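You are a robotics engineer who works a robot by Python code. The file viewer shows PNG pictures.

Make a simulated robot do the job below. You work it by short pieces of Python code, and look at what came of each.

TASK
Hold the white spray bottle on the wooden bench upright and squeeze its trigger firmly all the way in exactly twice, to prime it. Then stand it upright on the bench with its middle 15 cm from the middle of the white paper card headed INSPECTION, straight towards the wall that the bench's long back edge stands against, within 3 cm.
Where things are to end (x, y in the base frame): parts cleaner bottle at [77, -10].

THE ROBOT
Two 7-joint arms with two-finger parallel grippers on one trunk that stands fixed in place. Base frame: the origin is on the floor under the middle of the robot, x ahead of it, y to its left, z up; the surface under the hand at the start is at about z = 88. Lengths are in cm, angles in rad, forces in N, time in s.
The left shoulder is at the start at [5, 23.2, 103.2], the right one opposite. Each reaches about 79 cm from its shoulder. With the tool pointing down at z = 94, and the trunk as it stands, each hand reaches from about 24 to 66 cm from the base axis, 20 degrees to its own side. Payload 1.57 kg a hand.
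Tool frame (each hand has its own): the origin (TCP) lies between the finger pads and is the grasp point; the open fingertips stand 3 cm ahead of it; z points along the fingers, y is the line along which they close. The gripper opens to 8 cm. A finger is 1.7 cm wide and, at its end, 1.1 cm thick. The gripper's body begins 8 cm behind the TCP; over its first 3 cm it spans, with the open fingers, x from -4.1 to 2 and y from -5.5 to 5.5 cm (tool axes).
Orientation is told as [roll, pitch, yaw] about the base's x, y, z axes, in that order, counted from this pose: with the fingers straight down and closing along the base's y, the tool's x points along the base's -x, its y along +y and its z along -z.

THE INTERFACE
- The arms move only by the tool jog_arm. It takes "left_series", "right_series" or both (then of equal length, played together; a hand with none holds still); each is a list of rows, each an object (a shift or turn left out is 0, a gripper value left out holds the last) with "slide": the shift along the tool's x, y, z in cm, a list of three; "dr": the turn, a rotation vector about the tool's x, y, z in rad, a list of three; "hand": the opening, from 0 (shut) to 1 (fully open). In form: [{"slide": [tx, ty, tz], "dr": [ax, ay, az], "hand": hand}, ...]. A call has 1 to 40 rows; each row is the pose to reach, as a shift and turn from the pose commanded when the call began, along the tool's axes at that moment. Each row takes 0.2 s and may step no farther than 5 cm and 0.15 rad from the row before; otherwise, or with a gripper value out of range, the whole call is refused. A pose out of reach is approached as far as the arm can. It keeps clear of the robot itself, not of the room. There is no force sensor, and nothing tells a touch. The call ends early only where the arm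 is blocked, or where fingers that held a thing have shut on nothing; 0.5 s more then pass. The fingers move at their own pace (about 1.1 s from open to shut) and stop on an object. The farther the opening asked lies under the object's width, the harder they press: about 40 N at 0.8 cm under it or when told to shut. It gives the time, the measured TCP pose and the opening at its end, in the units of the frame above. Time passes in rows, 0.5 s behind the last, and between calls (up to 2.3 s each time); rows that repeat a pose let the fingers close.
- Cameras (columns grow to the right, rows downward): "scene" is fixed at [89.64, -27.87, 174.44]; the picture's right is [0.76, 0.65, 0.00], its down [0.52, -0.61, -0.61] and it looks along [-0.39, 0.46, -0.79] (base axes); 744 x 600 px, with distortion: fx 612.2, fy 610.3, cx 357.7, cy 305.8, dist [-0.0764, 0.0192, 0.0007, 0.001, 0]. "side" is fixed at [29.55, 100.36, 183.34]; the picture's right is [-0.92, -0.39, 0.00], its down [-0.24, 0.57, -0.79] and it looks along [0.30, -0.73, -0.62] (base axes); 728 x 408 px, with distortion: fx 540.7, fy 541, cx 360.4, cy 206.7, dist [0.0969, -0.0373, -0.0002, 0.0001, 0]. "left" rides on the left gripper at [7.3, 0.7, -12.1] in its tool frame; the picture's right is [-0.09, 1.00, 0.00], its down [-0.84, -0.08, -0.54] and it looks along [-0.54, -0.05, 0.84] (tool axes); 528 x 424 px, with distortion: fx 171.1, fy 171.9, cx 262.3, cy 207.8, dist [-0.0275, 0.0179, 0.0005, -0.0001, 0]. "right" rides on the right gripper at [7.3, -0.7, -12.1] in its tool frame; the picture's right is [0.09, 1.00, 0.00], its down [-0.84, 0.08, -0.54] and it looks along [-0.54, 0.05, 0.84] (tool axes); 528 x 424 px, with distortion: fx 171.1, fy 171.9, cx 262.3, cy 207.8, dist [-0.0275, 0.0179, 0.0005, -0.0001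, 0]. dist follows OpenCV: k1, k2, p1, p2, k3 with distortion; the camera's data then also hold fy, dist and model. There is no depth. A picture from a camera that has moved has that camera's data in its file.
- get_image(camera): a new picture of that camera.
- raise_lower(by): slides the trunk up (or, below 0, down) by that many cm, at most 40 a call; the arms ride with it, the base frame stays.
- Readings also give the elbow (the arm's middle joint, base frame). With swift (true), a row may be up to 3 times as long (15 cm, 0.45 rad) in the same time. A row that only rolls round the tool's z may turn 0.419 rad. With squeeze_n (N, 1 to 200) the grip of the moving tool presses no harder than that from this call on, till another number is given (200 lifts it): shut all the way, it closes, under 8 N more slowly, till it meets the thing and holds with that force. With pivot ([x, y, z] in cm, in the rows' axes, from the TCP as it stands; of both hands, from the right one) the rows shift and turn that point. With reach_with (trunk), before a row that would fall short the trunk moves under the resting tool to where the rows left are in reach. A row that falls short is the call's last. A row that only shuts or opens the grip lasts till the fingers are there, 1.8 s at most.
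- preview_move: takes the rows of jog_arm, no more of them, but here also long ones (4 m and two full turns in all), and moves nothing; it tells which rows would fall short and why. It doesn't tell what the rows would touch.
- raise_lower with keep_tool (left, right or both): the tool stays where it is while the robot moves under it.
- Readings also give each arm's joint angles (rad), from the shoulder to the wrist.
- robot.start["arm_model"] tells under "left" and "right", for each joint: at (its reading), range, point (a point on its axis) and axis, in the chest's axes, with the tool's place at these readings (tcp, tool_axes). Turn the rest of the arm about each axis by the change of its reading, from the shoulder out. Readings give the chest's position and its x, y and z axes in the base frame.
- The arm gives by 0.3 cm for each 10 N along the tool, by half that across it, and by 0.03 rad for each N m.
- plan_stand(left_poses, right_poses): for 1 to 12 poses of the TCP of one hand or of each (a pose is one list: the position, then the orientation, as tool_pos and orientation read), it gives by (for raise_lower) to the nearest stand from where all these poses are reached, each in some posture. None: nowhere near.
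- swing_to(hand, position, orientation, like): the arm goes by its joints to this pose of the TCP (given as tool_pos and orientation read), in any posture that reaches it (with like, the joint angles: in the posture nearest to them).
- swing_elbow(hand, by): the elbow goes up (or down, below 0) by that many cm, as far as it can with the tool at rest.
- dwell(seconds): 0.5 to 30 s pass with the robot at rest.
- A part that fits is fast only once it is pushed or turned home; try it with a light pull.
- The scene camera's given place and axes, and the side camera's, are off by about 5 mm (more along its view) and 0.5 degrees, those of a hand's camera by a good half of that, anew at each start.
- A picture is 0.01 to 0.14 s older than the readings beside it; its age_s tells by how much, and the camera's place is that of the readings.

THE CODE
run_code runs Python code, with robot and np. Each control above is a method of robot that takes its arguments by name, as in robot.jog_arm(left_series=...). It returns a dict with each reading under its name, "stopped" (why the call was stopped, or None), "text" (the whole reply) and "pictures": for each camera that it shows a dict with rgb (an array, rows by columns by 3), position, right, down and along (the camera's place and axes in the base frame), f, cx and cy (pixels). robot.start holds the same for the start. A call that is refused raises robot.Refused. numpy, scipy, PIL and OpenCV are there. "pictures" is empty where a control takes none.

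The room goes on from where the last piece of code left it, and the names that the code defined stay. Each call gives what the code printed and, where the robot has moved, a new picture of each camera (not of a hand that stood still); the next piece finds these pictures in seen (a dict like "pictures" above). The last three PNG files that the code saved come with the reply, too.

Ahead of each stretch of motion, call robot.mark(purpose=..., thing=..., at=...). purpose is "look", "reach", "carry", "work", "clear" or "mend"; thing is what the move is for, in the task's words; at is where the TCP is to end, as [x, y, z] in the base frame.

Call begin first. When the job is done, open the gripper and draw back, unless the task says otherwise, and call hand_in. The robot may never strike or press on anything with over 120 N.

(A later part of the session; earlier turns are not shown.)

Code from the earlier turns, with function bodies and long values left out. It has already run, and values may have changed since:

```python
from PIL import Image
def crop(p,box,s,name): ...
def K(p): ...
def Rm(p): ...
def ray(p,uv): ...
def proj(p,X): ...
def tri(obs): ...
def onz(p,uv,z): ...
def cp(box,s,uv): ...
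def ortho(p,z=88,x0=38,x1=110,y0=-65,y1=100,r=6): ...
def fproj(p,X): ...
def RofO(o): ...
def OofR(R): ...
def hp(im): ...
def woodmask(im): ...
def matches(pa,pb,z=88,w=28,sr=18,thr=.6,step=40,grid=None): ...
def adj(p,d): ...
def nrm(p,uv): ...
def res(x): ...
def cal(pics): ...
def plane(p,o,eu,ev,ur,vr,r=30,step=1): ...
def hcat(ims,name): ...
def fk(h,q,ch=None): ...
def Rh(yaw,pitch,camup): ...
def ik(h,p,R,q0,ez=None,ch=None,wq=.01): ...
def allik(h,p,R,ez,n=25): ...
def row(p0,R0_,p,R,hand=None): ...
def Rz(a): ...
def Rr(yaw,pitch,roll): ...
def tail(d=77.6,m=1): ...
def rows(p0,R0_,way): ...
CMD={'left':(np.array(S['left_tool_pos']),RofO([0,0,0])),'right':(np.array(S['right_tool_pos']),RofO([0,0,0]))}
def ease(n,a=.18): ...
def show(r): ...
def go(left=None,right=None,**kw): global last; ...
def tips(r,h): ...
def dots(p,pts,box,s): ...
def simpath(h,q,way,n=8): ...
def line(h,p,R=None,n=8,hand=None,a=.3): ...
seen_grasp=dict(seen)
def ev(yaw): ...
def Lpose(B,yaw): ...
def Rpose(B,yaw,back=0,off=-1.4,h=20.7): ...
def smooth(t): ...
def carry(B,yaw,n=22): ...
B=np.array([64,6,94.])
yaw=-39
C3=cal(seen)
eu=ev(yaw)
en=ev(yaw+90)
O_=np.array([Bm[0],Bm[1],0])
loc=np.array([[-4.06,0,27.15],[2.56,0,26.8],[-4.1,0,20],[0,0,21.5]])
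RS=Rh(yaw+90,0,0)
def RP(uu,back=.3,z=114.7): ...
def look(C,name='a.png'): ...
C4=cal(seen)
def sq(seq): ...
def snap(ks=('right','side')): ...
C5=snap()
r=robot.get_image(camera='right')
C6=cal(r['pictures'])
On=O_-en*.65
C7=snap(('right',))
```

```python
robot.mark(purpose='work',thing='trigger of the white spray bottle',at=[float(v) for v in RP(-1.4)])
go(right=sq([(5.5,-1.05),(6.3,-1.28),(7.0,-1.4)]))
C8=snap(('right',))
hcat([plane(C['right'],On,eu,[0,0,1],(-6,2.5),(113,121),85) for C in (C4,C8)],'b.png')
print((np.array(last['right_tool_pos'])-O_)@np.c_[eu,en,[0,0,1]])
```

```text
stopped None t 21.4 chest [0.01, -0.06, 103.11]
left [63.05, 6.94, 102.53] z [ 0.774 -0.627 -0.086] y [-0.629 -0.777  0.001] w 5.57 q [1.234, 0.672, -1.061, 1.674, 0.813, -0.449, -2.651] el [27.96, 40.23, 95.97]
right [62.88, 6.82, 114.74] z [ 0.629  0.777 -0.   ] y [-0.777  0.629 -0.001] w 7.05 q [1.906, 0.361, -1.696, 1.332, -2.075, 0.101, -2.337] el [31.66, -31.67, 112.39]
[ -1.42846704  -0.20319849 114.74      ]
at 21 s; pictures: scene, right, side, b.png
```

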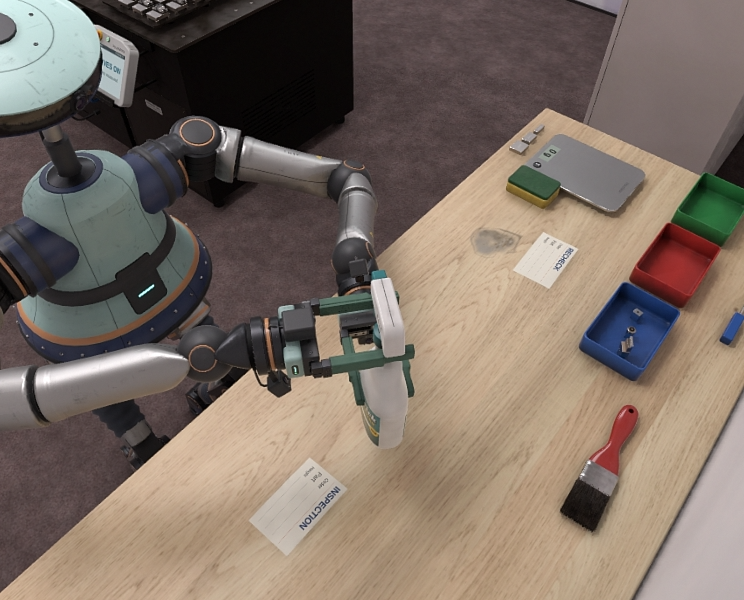

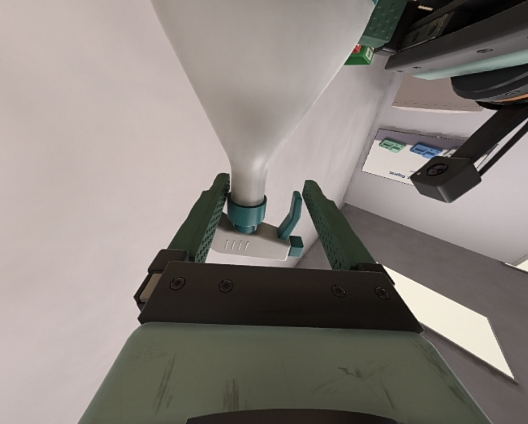

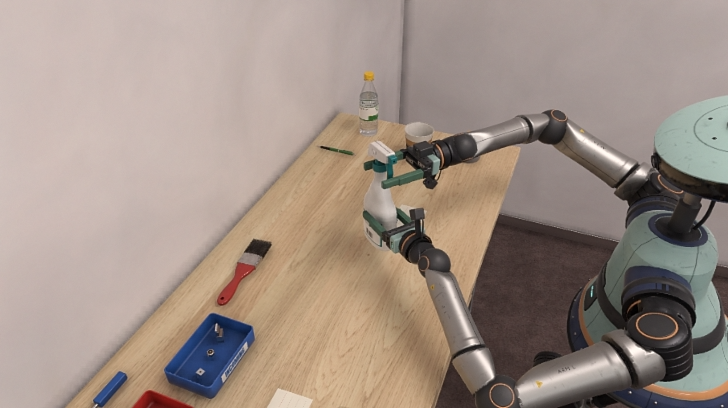

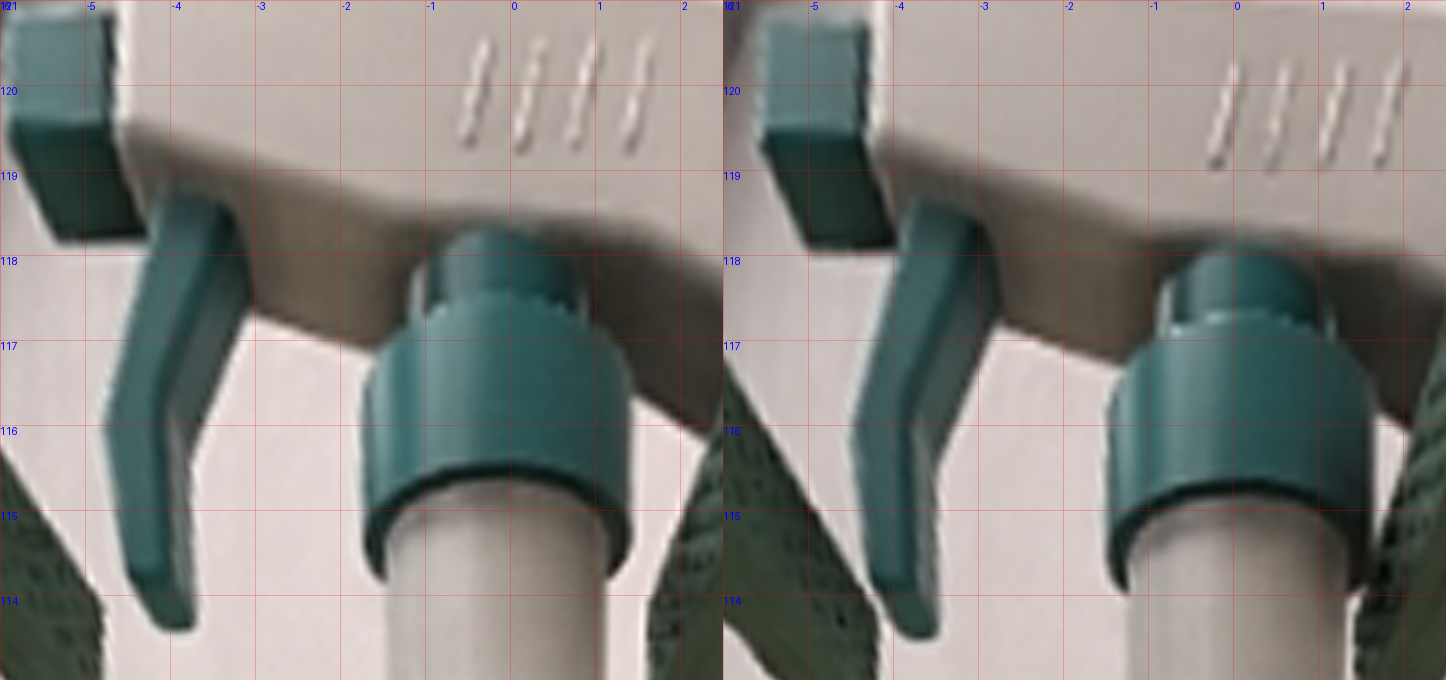

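```python
robot.mark(purpose='work',thing='trigger of the white spray bottle',at=[float(v) for v in RP(-.82)])
go(right=sq([(6.2,-1.22),(5.4,-1.05),(4.6,-.88),(3.8,-.82),(0,-.82)]))
C9=snap(('right',))
hcat([plane(C['right'],On,eu,[0,0,1],(-6,2.5),(113,121),85) for C in (C6,C9)],'b.png')
print((np.array(last['right_tool_pos'])-O_)@np.c_[eu,en,[0,0,1]])
```

```text
stopped None t 23.1 chest [0.01, -0.06, 103.11]
left [62.97, 7.04, 102.54] z [ 0.777 -0.625 -0.081] y [-0.627 -0.779 -0.001] w 5.57 q [1.234, 0.674, -1.059, 1.677, 0.812, -0.45, -2.649] el [27.96, 40.23, 95.97]
right [63.4, 6.4, 114.65] z [ 0.633  0.774 -0.003] y [-0.774  0.633 -0.005] w 5.02 q [1.937, 0.358, -1.754, 1.312, -2.033, 0.063, -2.34] el [31.58, -31.64, 113.17]
[ -0.76003658  -0.20235319 114.65      ]
at 23 s; pictures: scene, right, side, b.png
```

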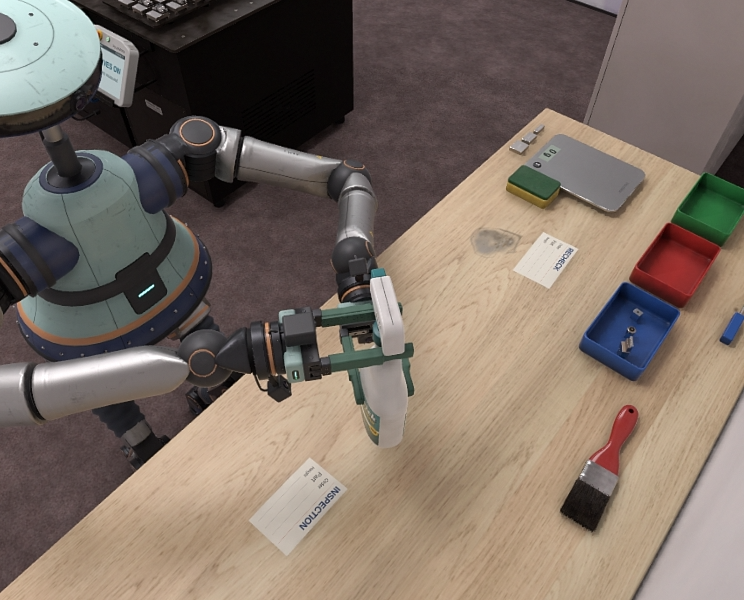

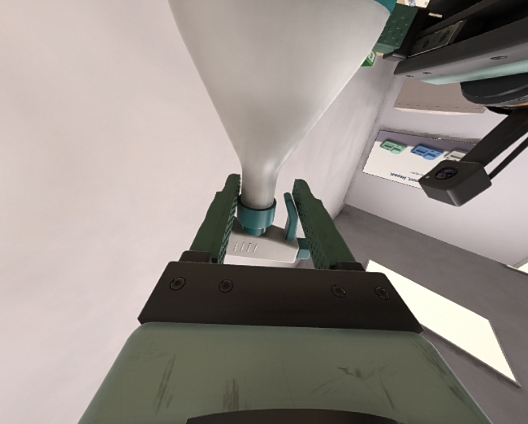

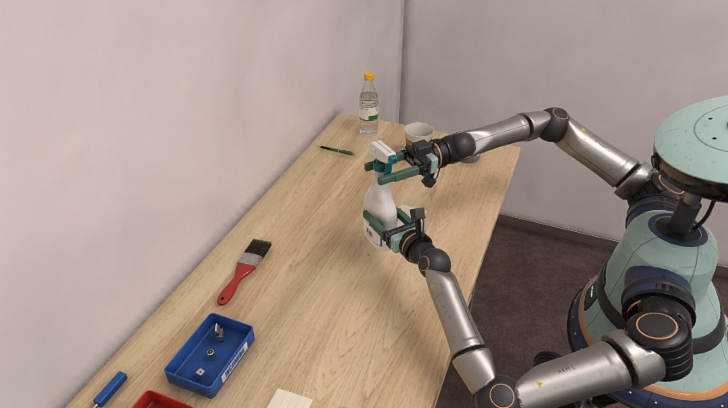

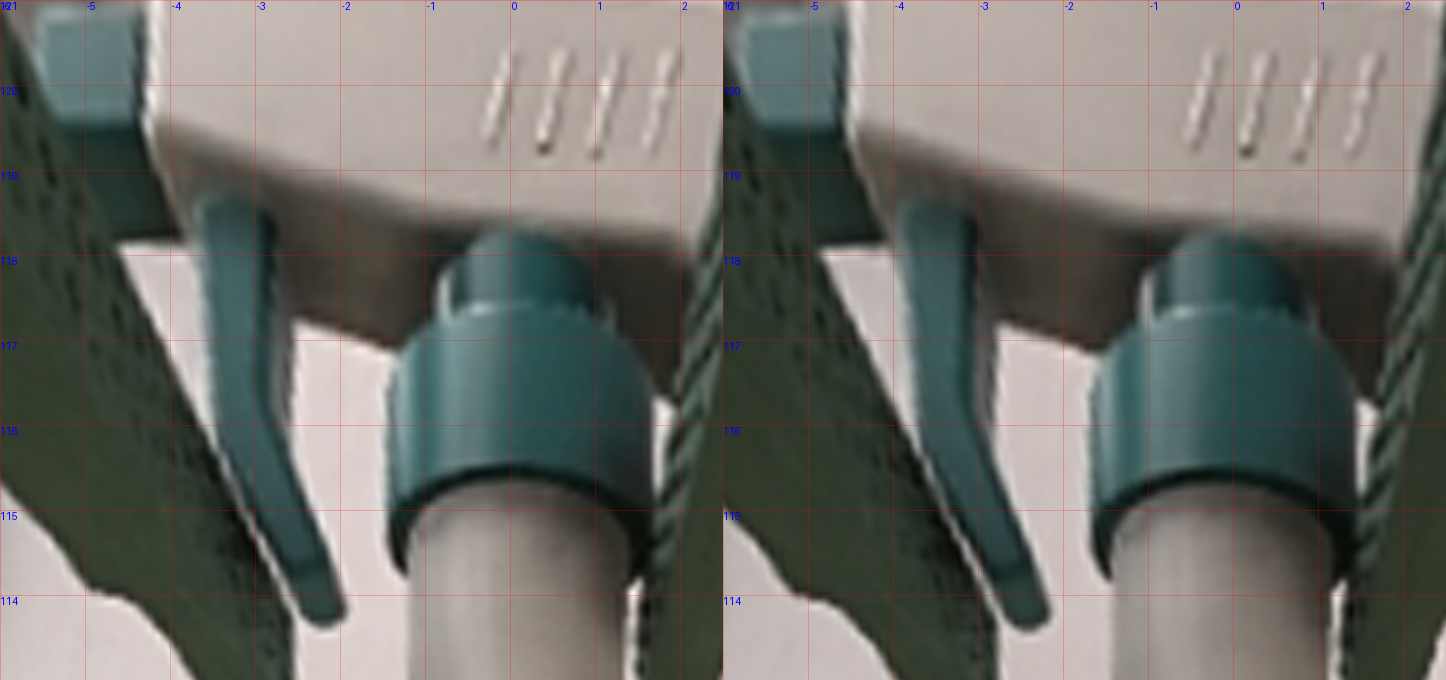

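```python
way=sq([(5.4,-1.0),(6.4,-1.25),(7.4,-1.35),(8,-1.38)])+[(RP(-1.38,.3+18*s),RS,1.0) for s in ease(10,.35)]
pv=robot.preview_move(right_series=rows(*CMD['right'],way))['text'];print(pv)
if pv.startswith('every'):
    robot.mark(purpose='clear',thing='trigger of the white spray bottle',at=[float(v) for v in way[-1][0]])
    go(right=way)
    C10=snap(('right','left','scene'))
    hcat([plane(C10['right'],O_,eu,[0,0,1],(-9,9),(92,123),30),plane(C3['right'],O_,eu,[0,0,1],(-9,9),(92,123),30)],'a.png')
    hcat([Image.fromarray(seen_grasp['left']['rgb']),Image.fromarray(C10['left']['rgb'])],'b.png')
```

```text
every row is in reach
stopped None t 26.3 chest [0.01, -0.06, 103.11]
left [63.0, 6.93, 102.52] z [ 0.774 -0.628 -0.084] y [-0.63  -0.777  0.001] w 5.57 q [1.234, 0.674, -1.061, 1.674, 0.815, -0.449, -2.651] el [27.96, 40.23, 95.97]
right [51.64, -7.32, 114.84] z [0.632 0.775 0.001] y [-0.775  0.632  0.   ] w 7.97 q [1.986, 0.976, -1.667, 1.977, -2.004, 0.183, -2.405] el [21.77, -46.51, 110.16]
at 26 s; pictures: scene, right, side, a.png, b.png
```

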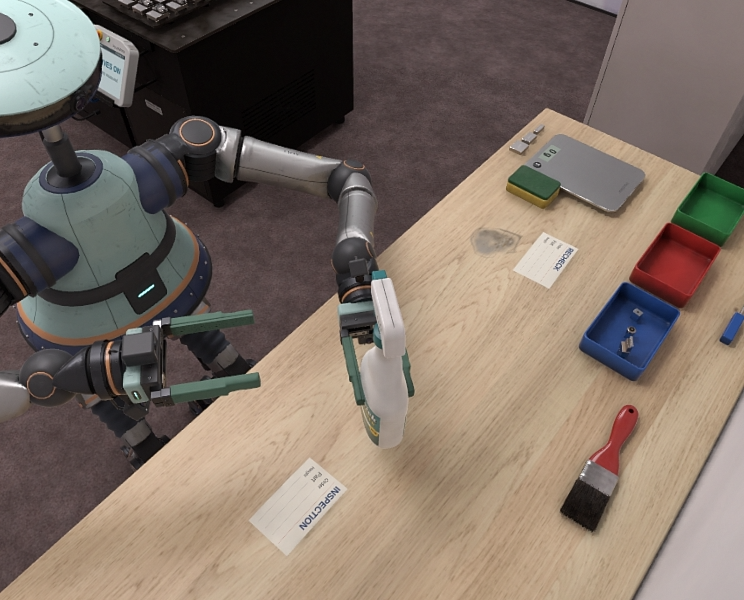

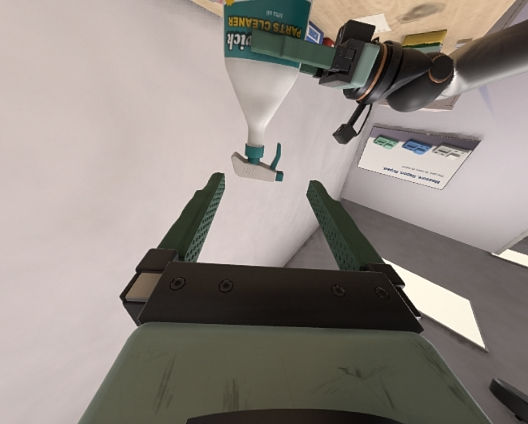

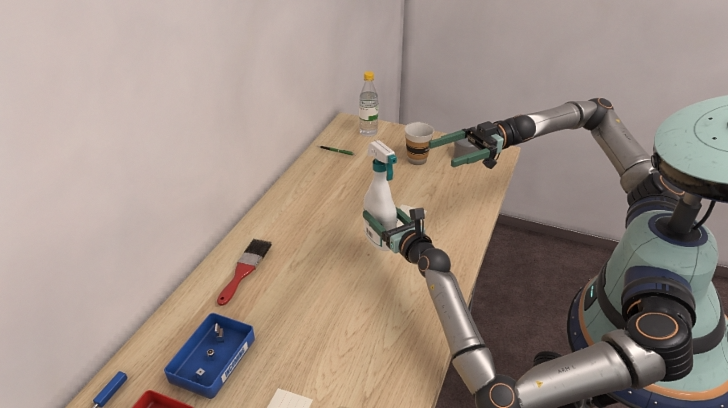

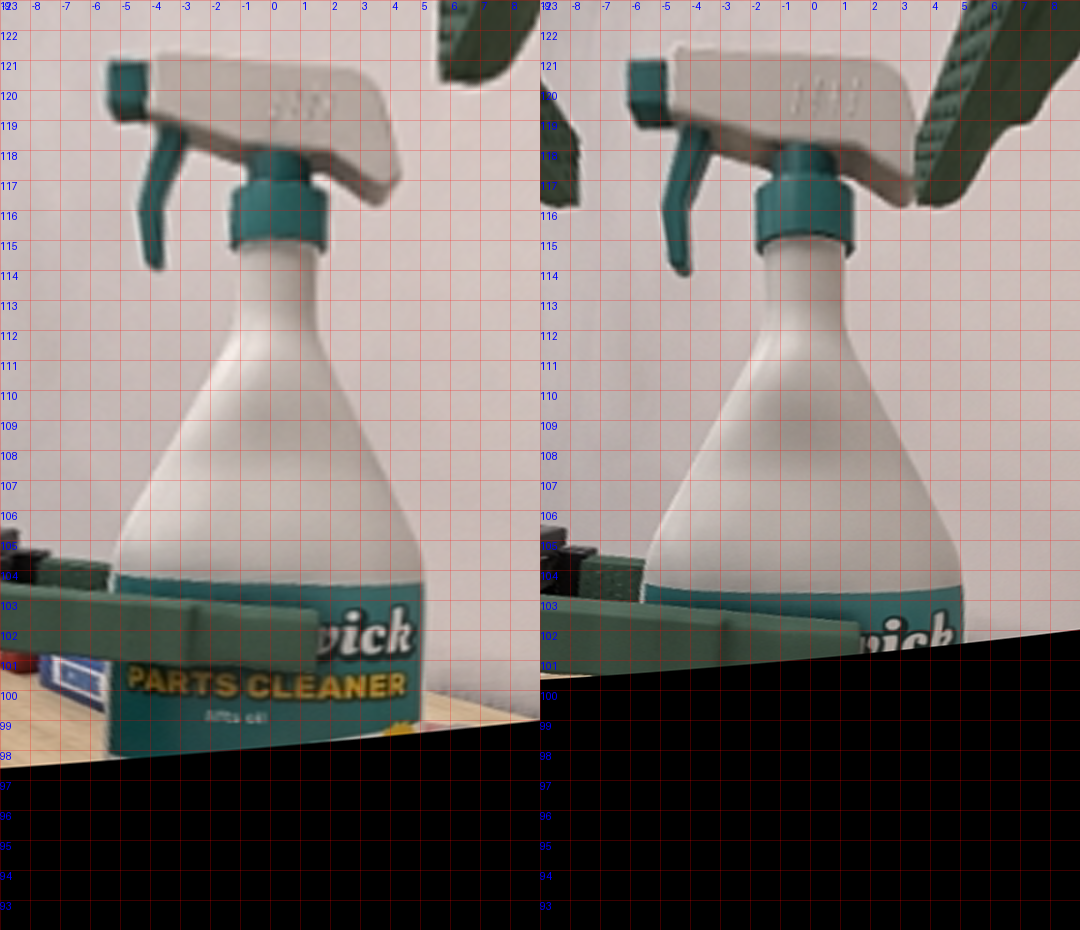

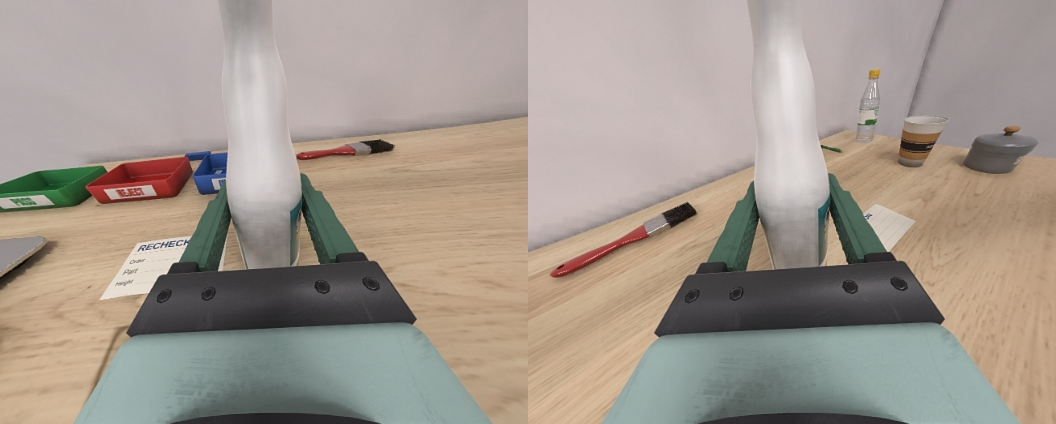

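```python
BG=np.array([76.85,-9.82,88.]);yg=-25
n=17;way=[]
for i in range(n):
    t=(i+1)/n;sx=smooth(t/.72);sz=smooth((t-.25)/.75)
    b=B+(BG-B)*np.array([sx,sx,sz]);y_=yaw+(yg-yaw)*sx
    way.append((Lpose(b,y_)[0]+[0,0,-.05*sz],Rh(y_,5-1.3*sx,1)))
PG,RGf=way[-1]
back=(PG-ev(yg)*13+[0,0,3],RGf)
pv=robot.preview_move(left_series=rows(*CMD['left'],way+[back]))['text'];print(pv,PG)
simpath('left',np.array(last['left_joint angles']),way[1::2]+[way[-1],back],n=1)
if pv.startswith('every'):
    robot.mark(purpose='carry',thing='white spray bottle',at=[float(v) for v in PG])
    go(left=way)
```

```text
every row is in reach [75.5811691  -9.22833443 96.35      ]
[ 1.23  0.61 -1.05  1.64  0.75 -0.48 -2.62] [29.  38.8 95.6] 11.4 0.0
[ 1.22  0.47 -1.02  1.52  0.62 -0.52 -2.58] [30.9 35.1 94.9] 10.2 0.0
[ 1.24  0.28 -1.    1.33  0.46 -0.53 -2.53] [32.6 29.8 94.7] 9.1 0.0
[ 1.25  0.08 -0.98  1.07  0.3  -0.48 -2.48] [33.4 24.  95. ] 8.8 0.0
[ 1.29 -0.11 -0.94  0.78  0.15 -0.38 -2.43] [33.4 18.6 96.2] 9.4 0.01
[ 1.31 -0.22 -0.89  0.56  0.03 -0.29 -2.37] [32.9 15.4 97.2] 9.9 0.01
[ 1.29 -0.23 -0.86  0.54 -0.03 -0.26 -2.35] [32.7 15.1 96.6] 9.1 0.0
[ 1.28 -0.24 -0.85  0.53 -0.06 -0.25 -2.34] [32.5 14.9 96.3] 8.7 0.0
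[ 1.28 -0.24 -0.85  0.53 -0.07 -0.24 -2.33] [32.5 14.9 96.2] 8.7 0.0
[ 1.    0.16 -0.88  1.57  0.02 -0.8  -2.38] [30.4 26.4 88.3] 6.3 0.01
stopped None t 29.9 chest [0.01, -0.08, 103.12]
left [75.77, -9.16, 96.54] z [ 0.905 -0.42  -0.062] y [-0.421 -0.907 -0.003] w 5.57 q [1.292, -0.239, -0.864, 0.511, -0.077, -0.234, -2.307] el [32.43, 14.94, 96.62]
right [51.47, -7.32, 114.75] z [ 0.63   0.776 -0.001] y [-0.776  0.63  -0.001] w 7.97 q [1.983, 0.977, -1.663, 1.979, -2.007, 0.185, -2.402] el [21.83, -46.45, 110.25]
at 30 s; pictures: scene, right, left, side
```

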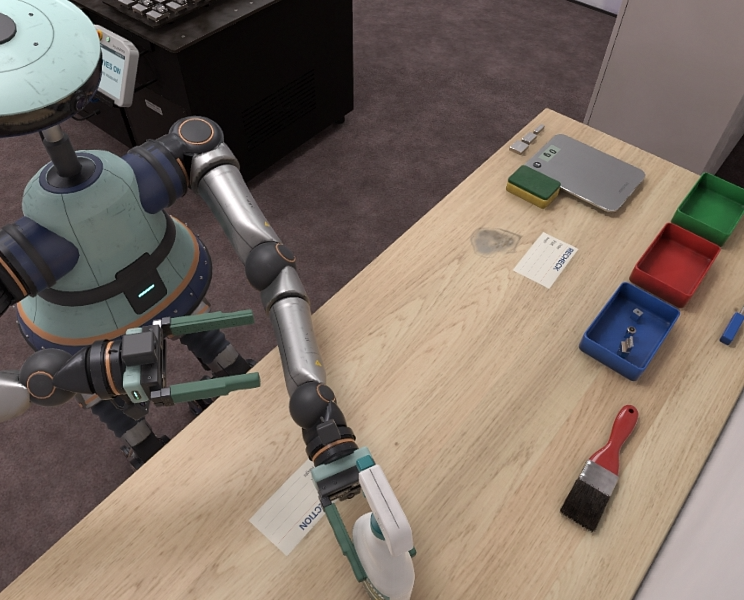

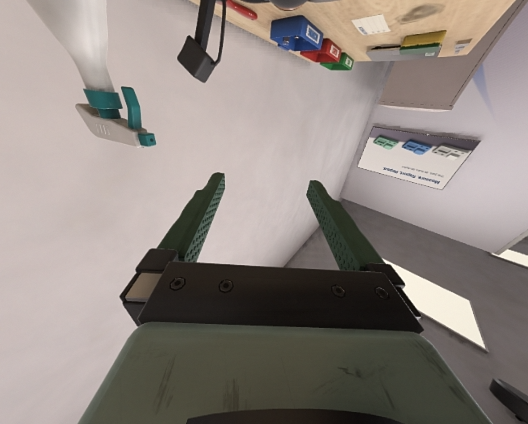

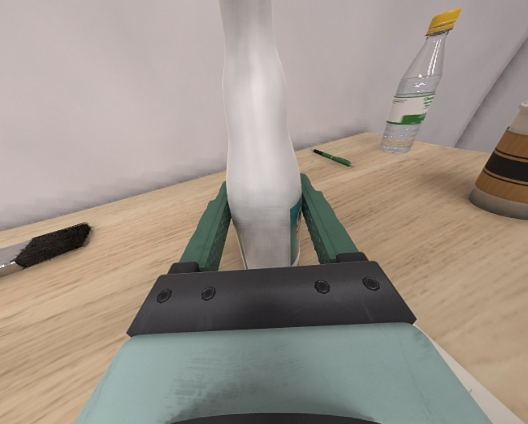

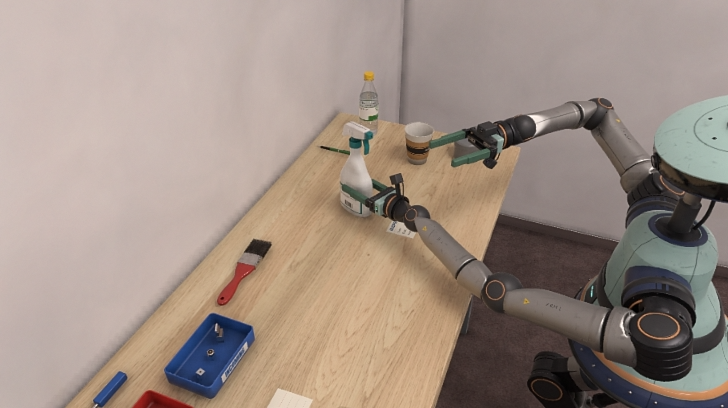

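```python
way=[(PG,RGf,1.0)]
for s in ease(10,.35):
    way.append((PG-ev(yg)*14.5*s+ev(yg+90)*4*max(0,(s-.4)/.6)**2+[0,0,4.2*(1-(1-s)**2)],RGf,1.0))
pv=robot.preview_move(left_series=rows(*CMD['left'],way))['text'];print(pv)
q=np.array(last['left_joint angles']);cl_=[]
for w in way:
    q,e=ik('left',w[0],w[1],q,wq=.3);pts=fk('left',q)[2];seg=pts[3]+(pts[5]-pts[3])*np.linspace(0,1,30)[:,None]
    cl_.append(np.hypot(np.maximum(0,39.7-seg[:,0]),np.maximum(0,seg[:,2]-88)).min())
print(np.round(cl_,1))
if pv.startswith('every') and min(cl_)>5.8:
    robot.mark(purpose='clear',thing='white spray bottle',at=[float(v) for v in way[-1][0]])
    go(left=way)
```

```text
every row is in reach
[8.7 8.3 7.6 7.1 6.7 6.6 6.6 6.7 6.9 7.1 7.2]
stopped None t 33.6 chest [-0.05, -0.07, 103.14]
left [64.32, 0.59, 100.71] z [ 0.905 -0.421 -0.065] y [-0.422 -0.907 -0.004] w 7.97 q [1.018, 0.283, -0.85, 1.637, 0.134, -0.789, -2.414] el [30.23, 29.96, 89.13]
right [51.48, -7.25, 114.7] z [0.63  0.777 0.002] y [-0.777  0.63  -0.   ] w 7.97 q [1.981, 0.977, -1.662, 1.979, -2.009, 0.185, -2.402] el [21.83, -46.45, 110.25]
at 34 s; pictures: scene, right, left, side
```

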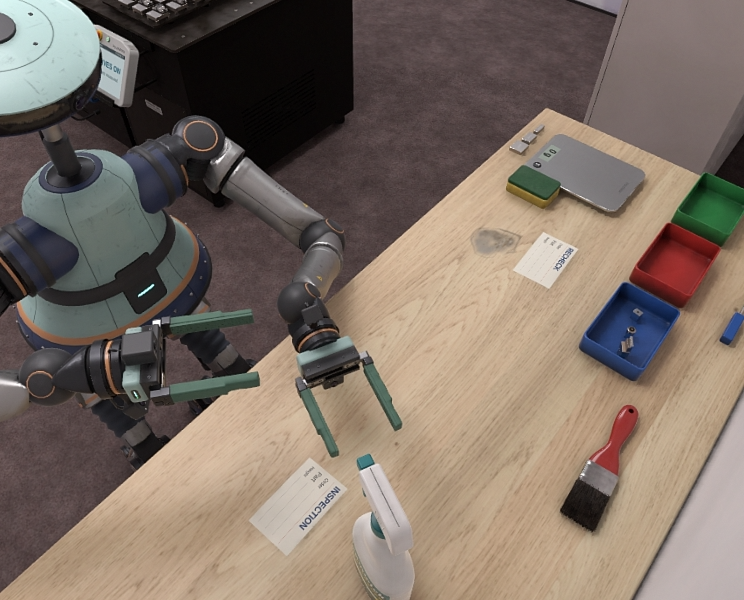

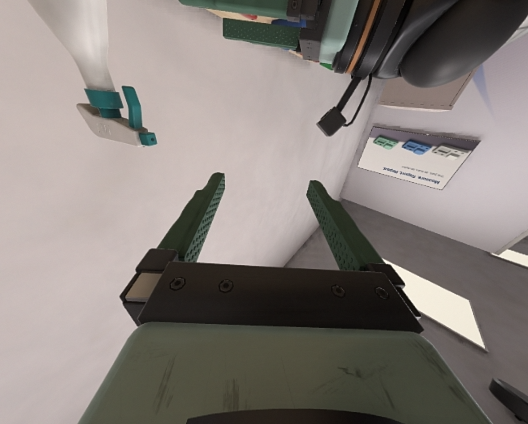

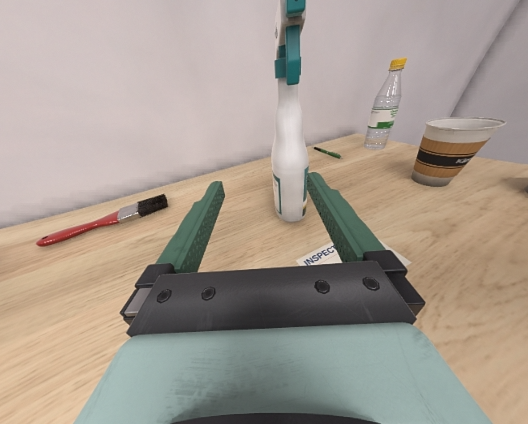

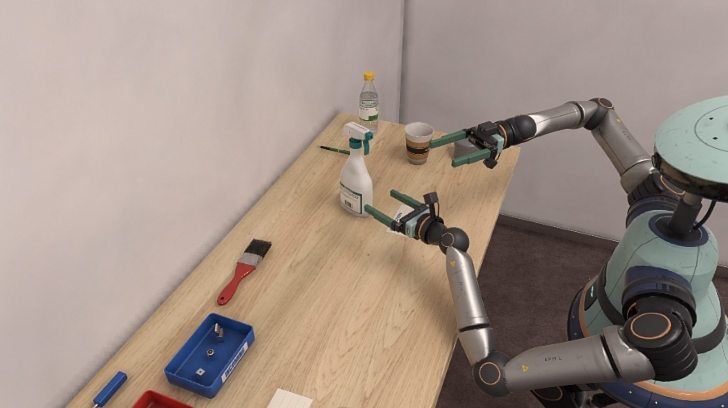

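```python
CF=cal(seen)
X,e=tri([(CF['side'],(356.5,143.5)),(CF['right'],(102,99)),(CF['left'],(287.5,68))]);print('collar',X,e,'from card',X[:2]-np.array([61.88,-9.81]))
a=np.linspace(0,2*np.pi,16,endpoint=False)
loc2=np.r_[loc,np.c_[5.3*np.cos(a),2.8*np.sin(a),0*a]];W2=np.array([76.9,-9.8,88])+loc2@Rz(np.radians(yg)).T
hcat([dots(CF['scene'],W2,(320,440,440,600),5),dots(CF['side'],W2,(325,115,390,229),7),dots(CF['left'],W2,(240,0,340,260),3)],'a.png')
```

```text
collar [ 76.69  -9.75 109.69] [0.37, 0.27, 0.32] from card [14.81  0.06]
at 34 s; pictures: a.png
```

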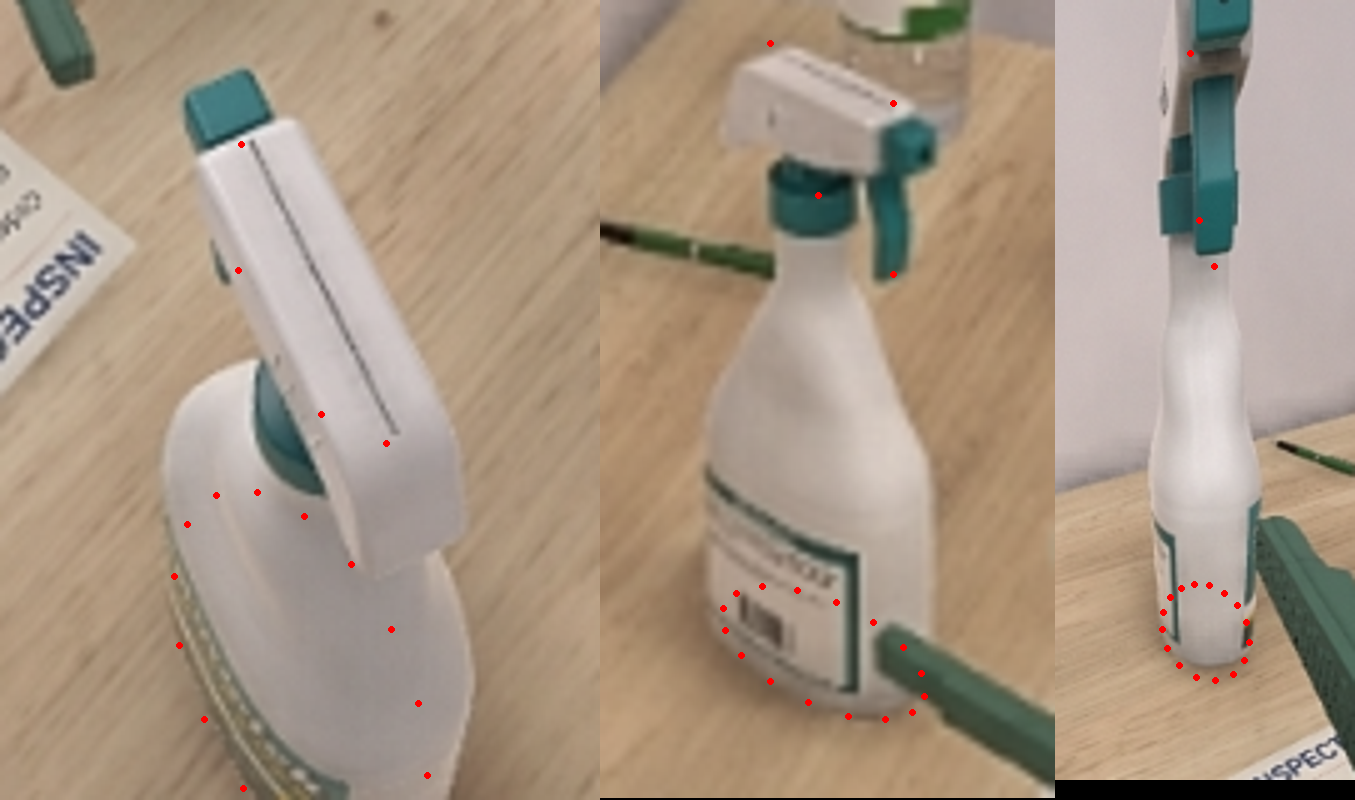

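Request:
hand_in()

```text
Handed in.
```

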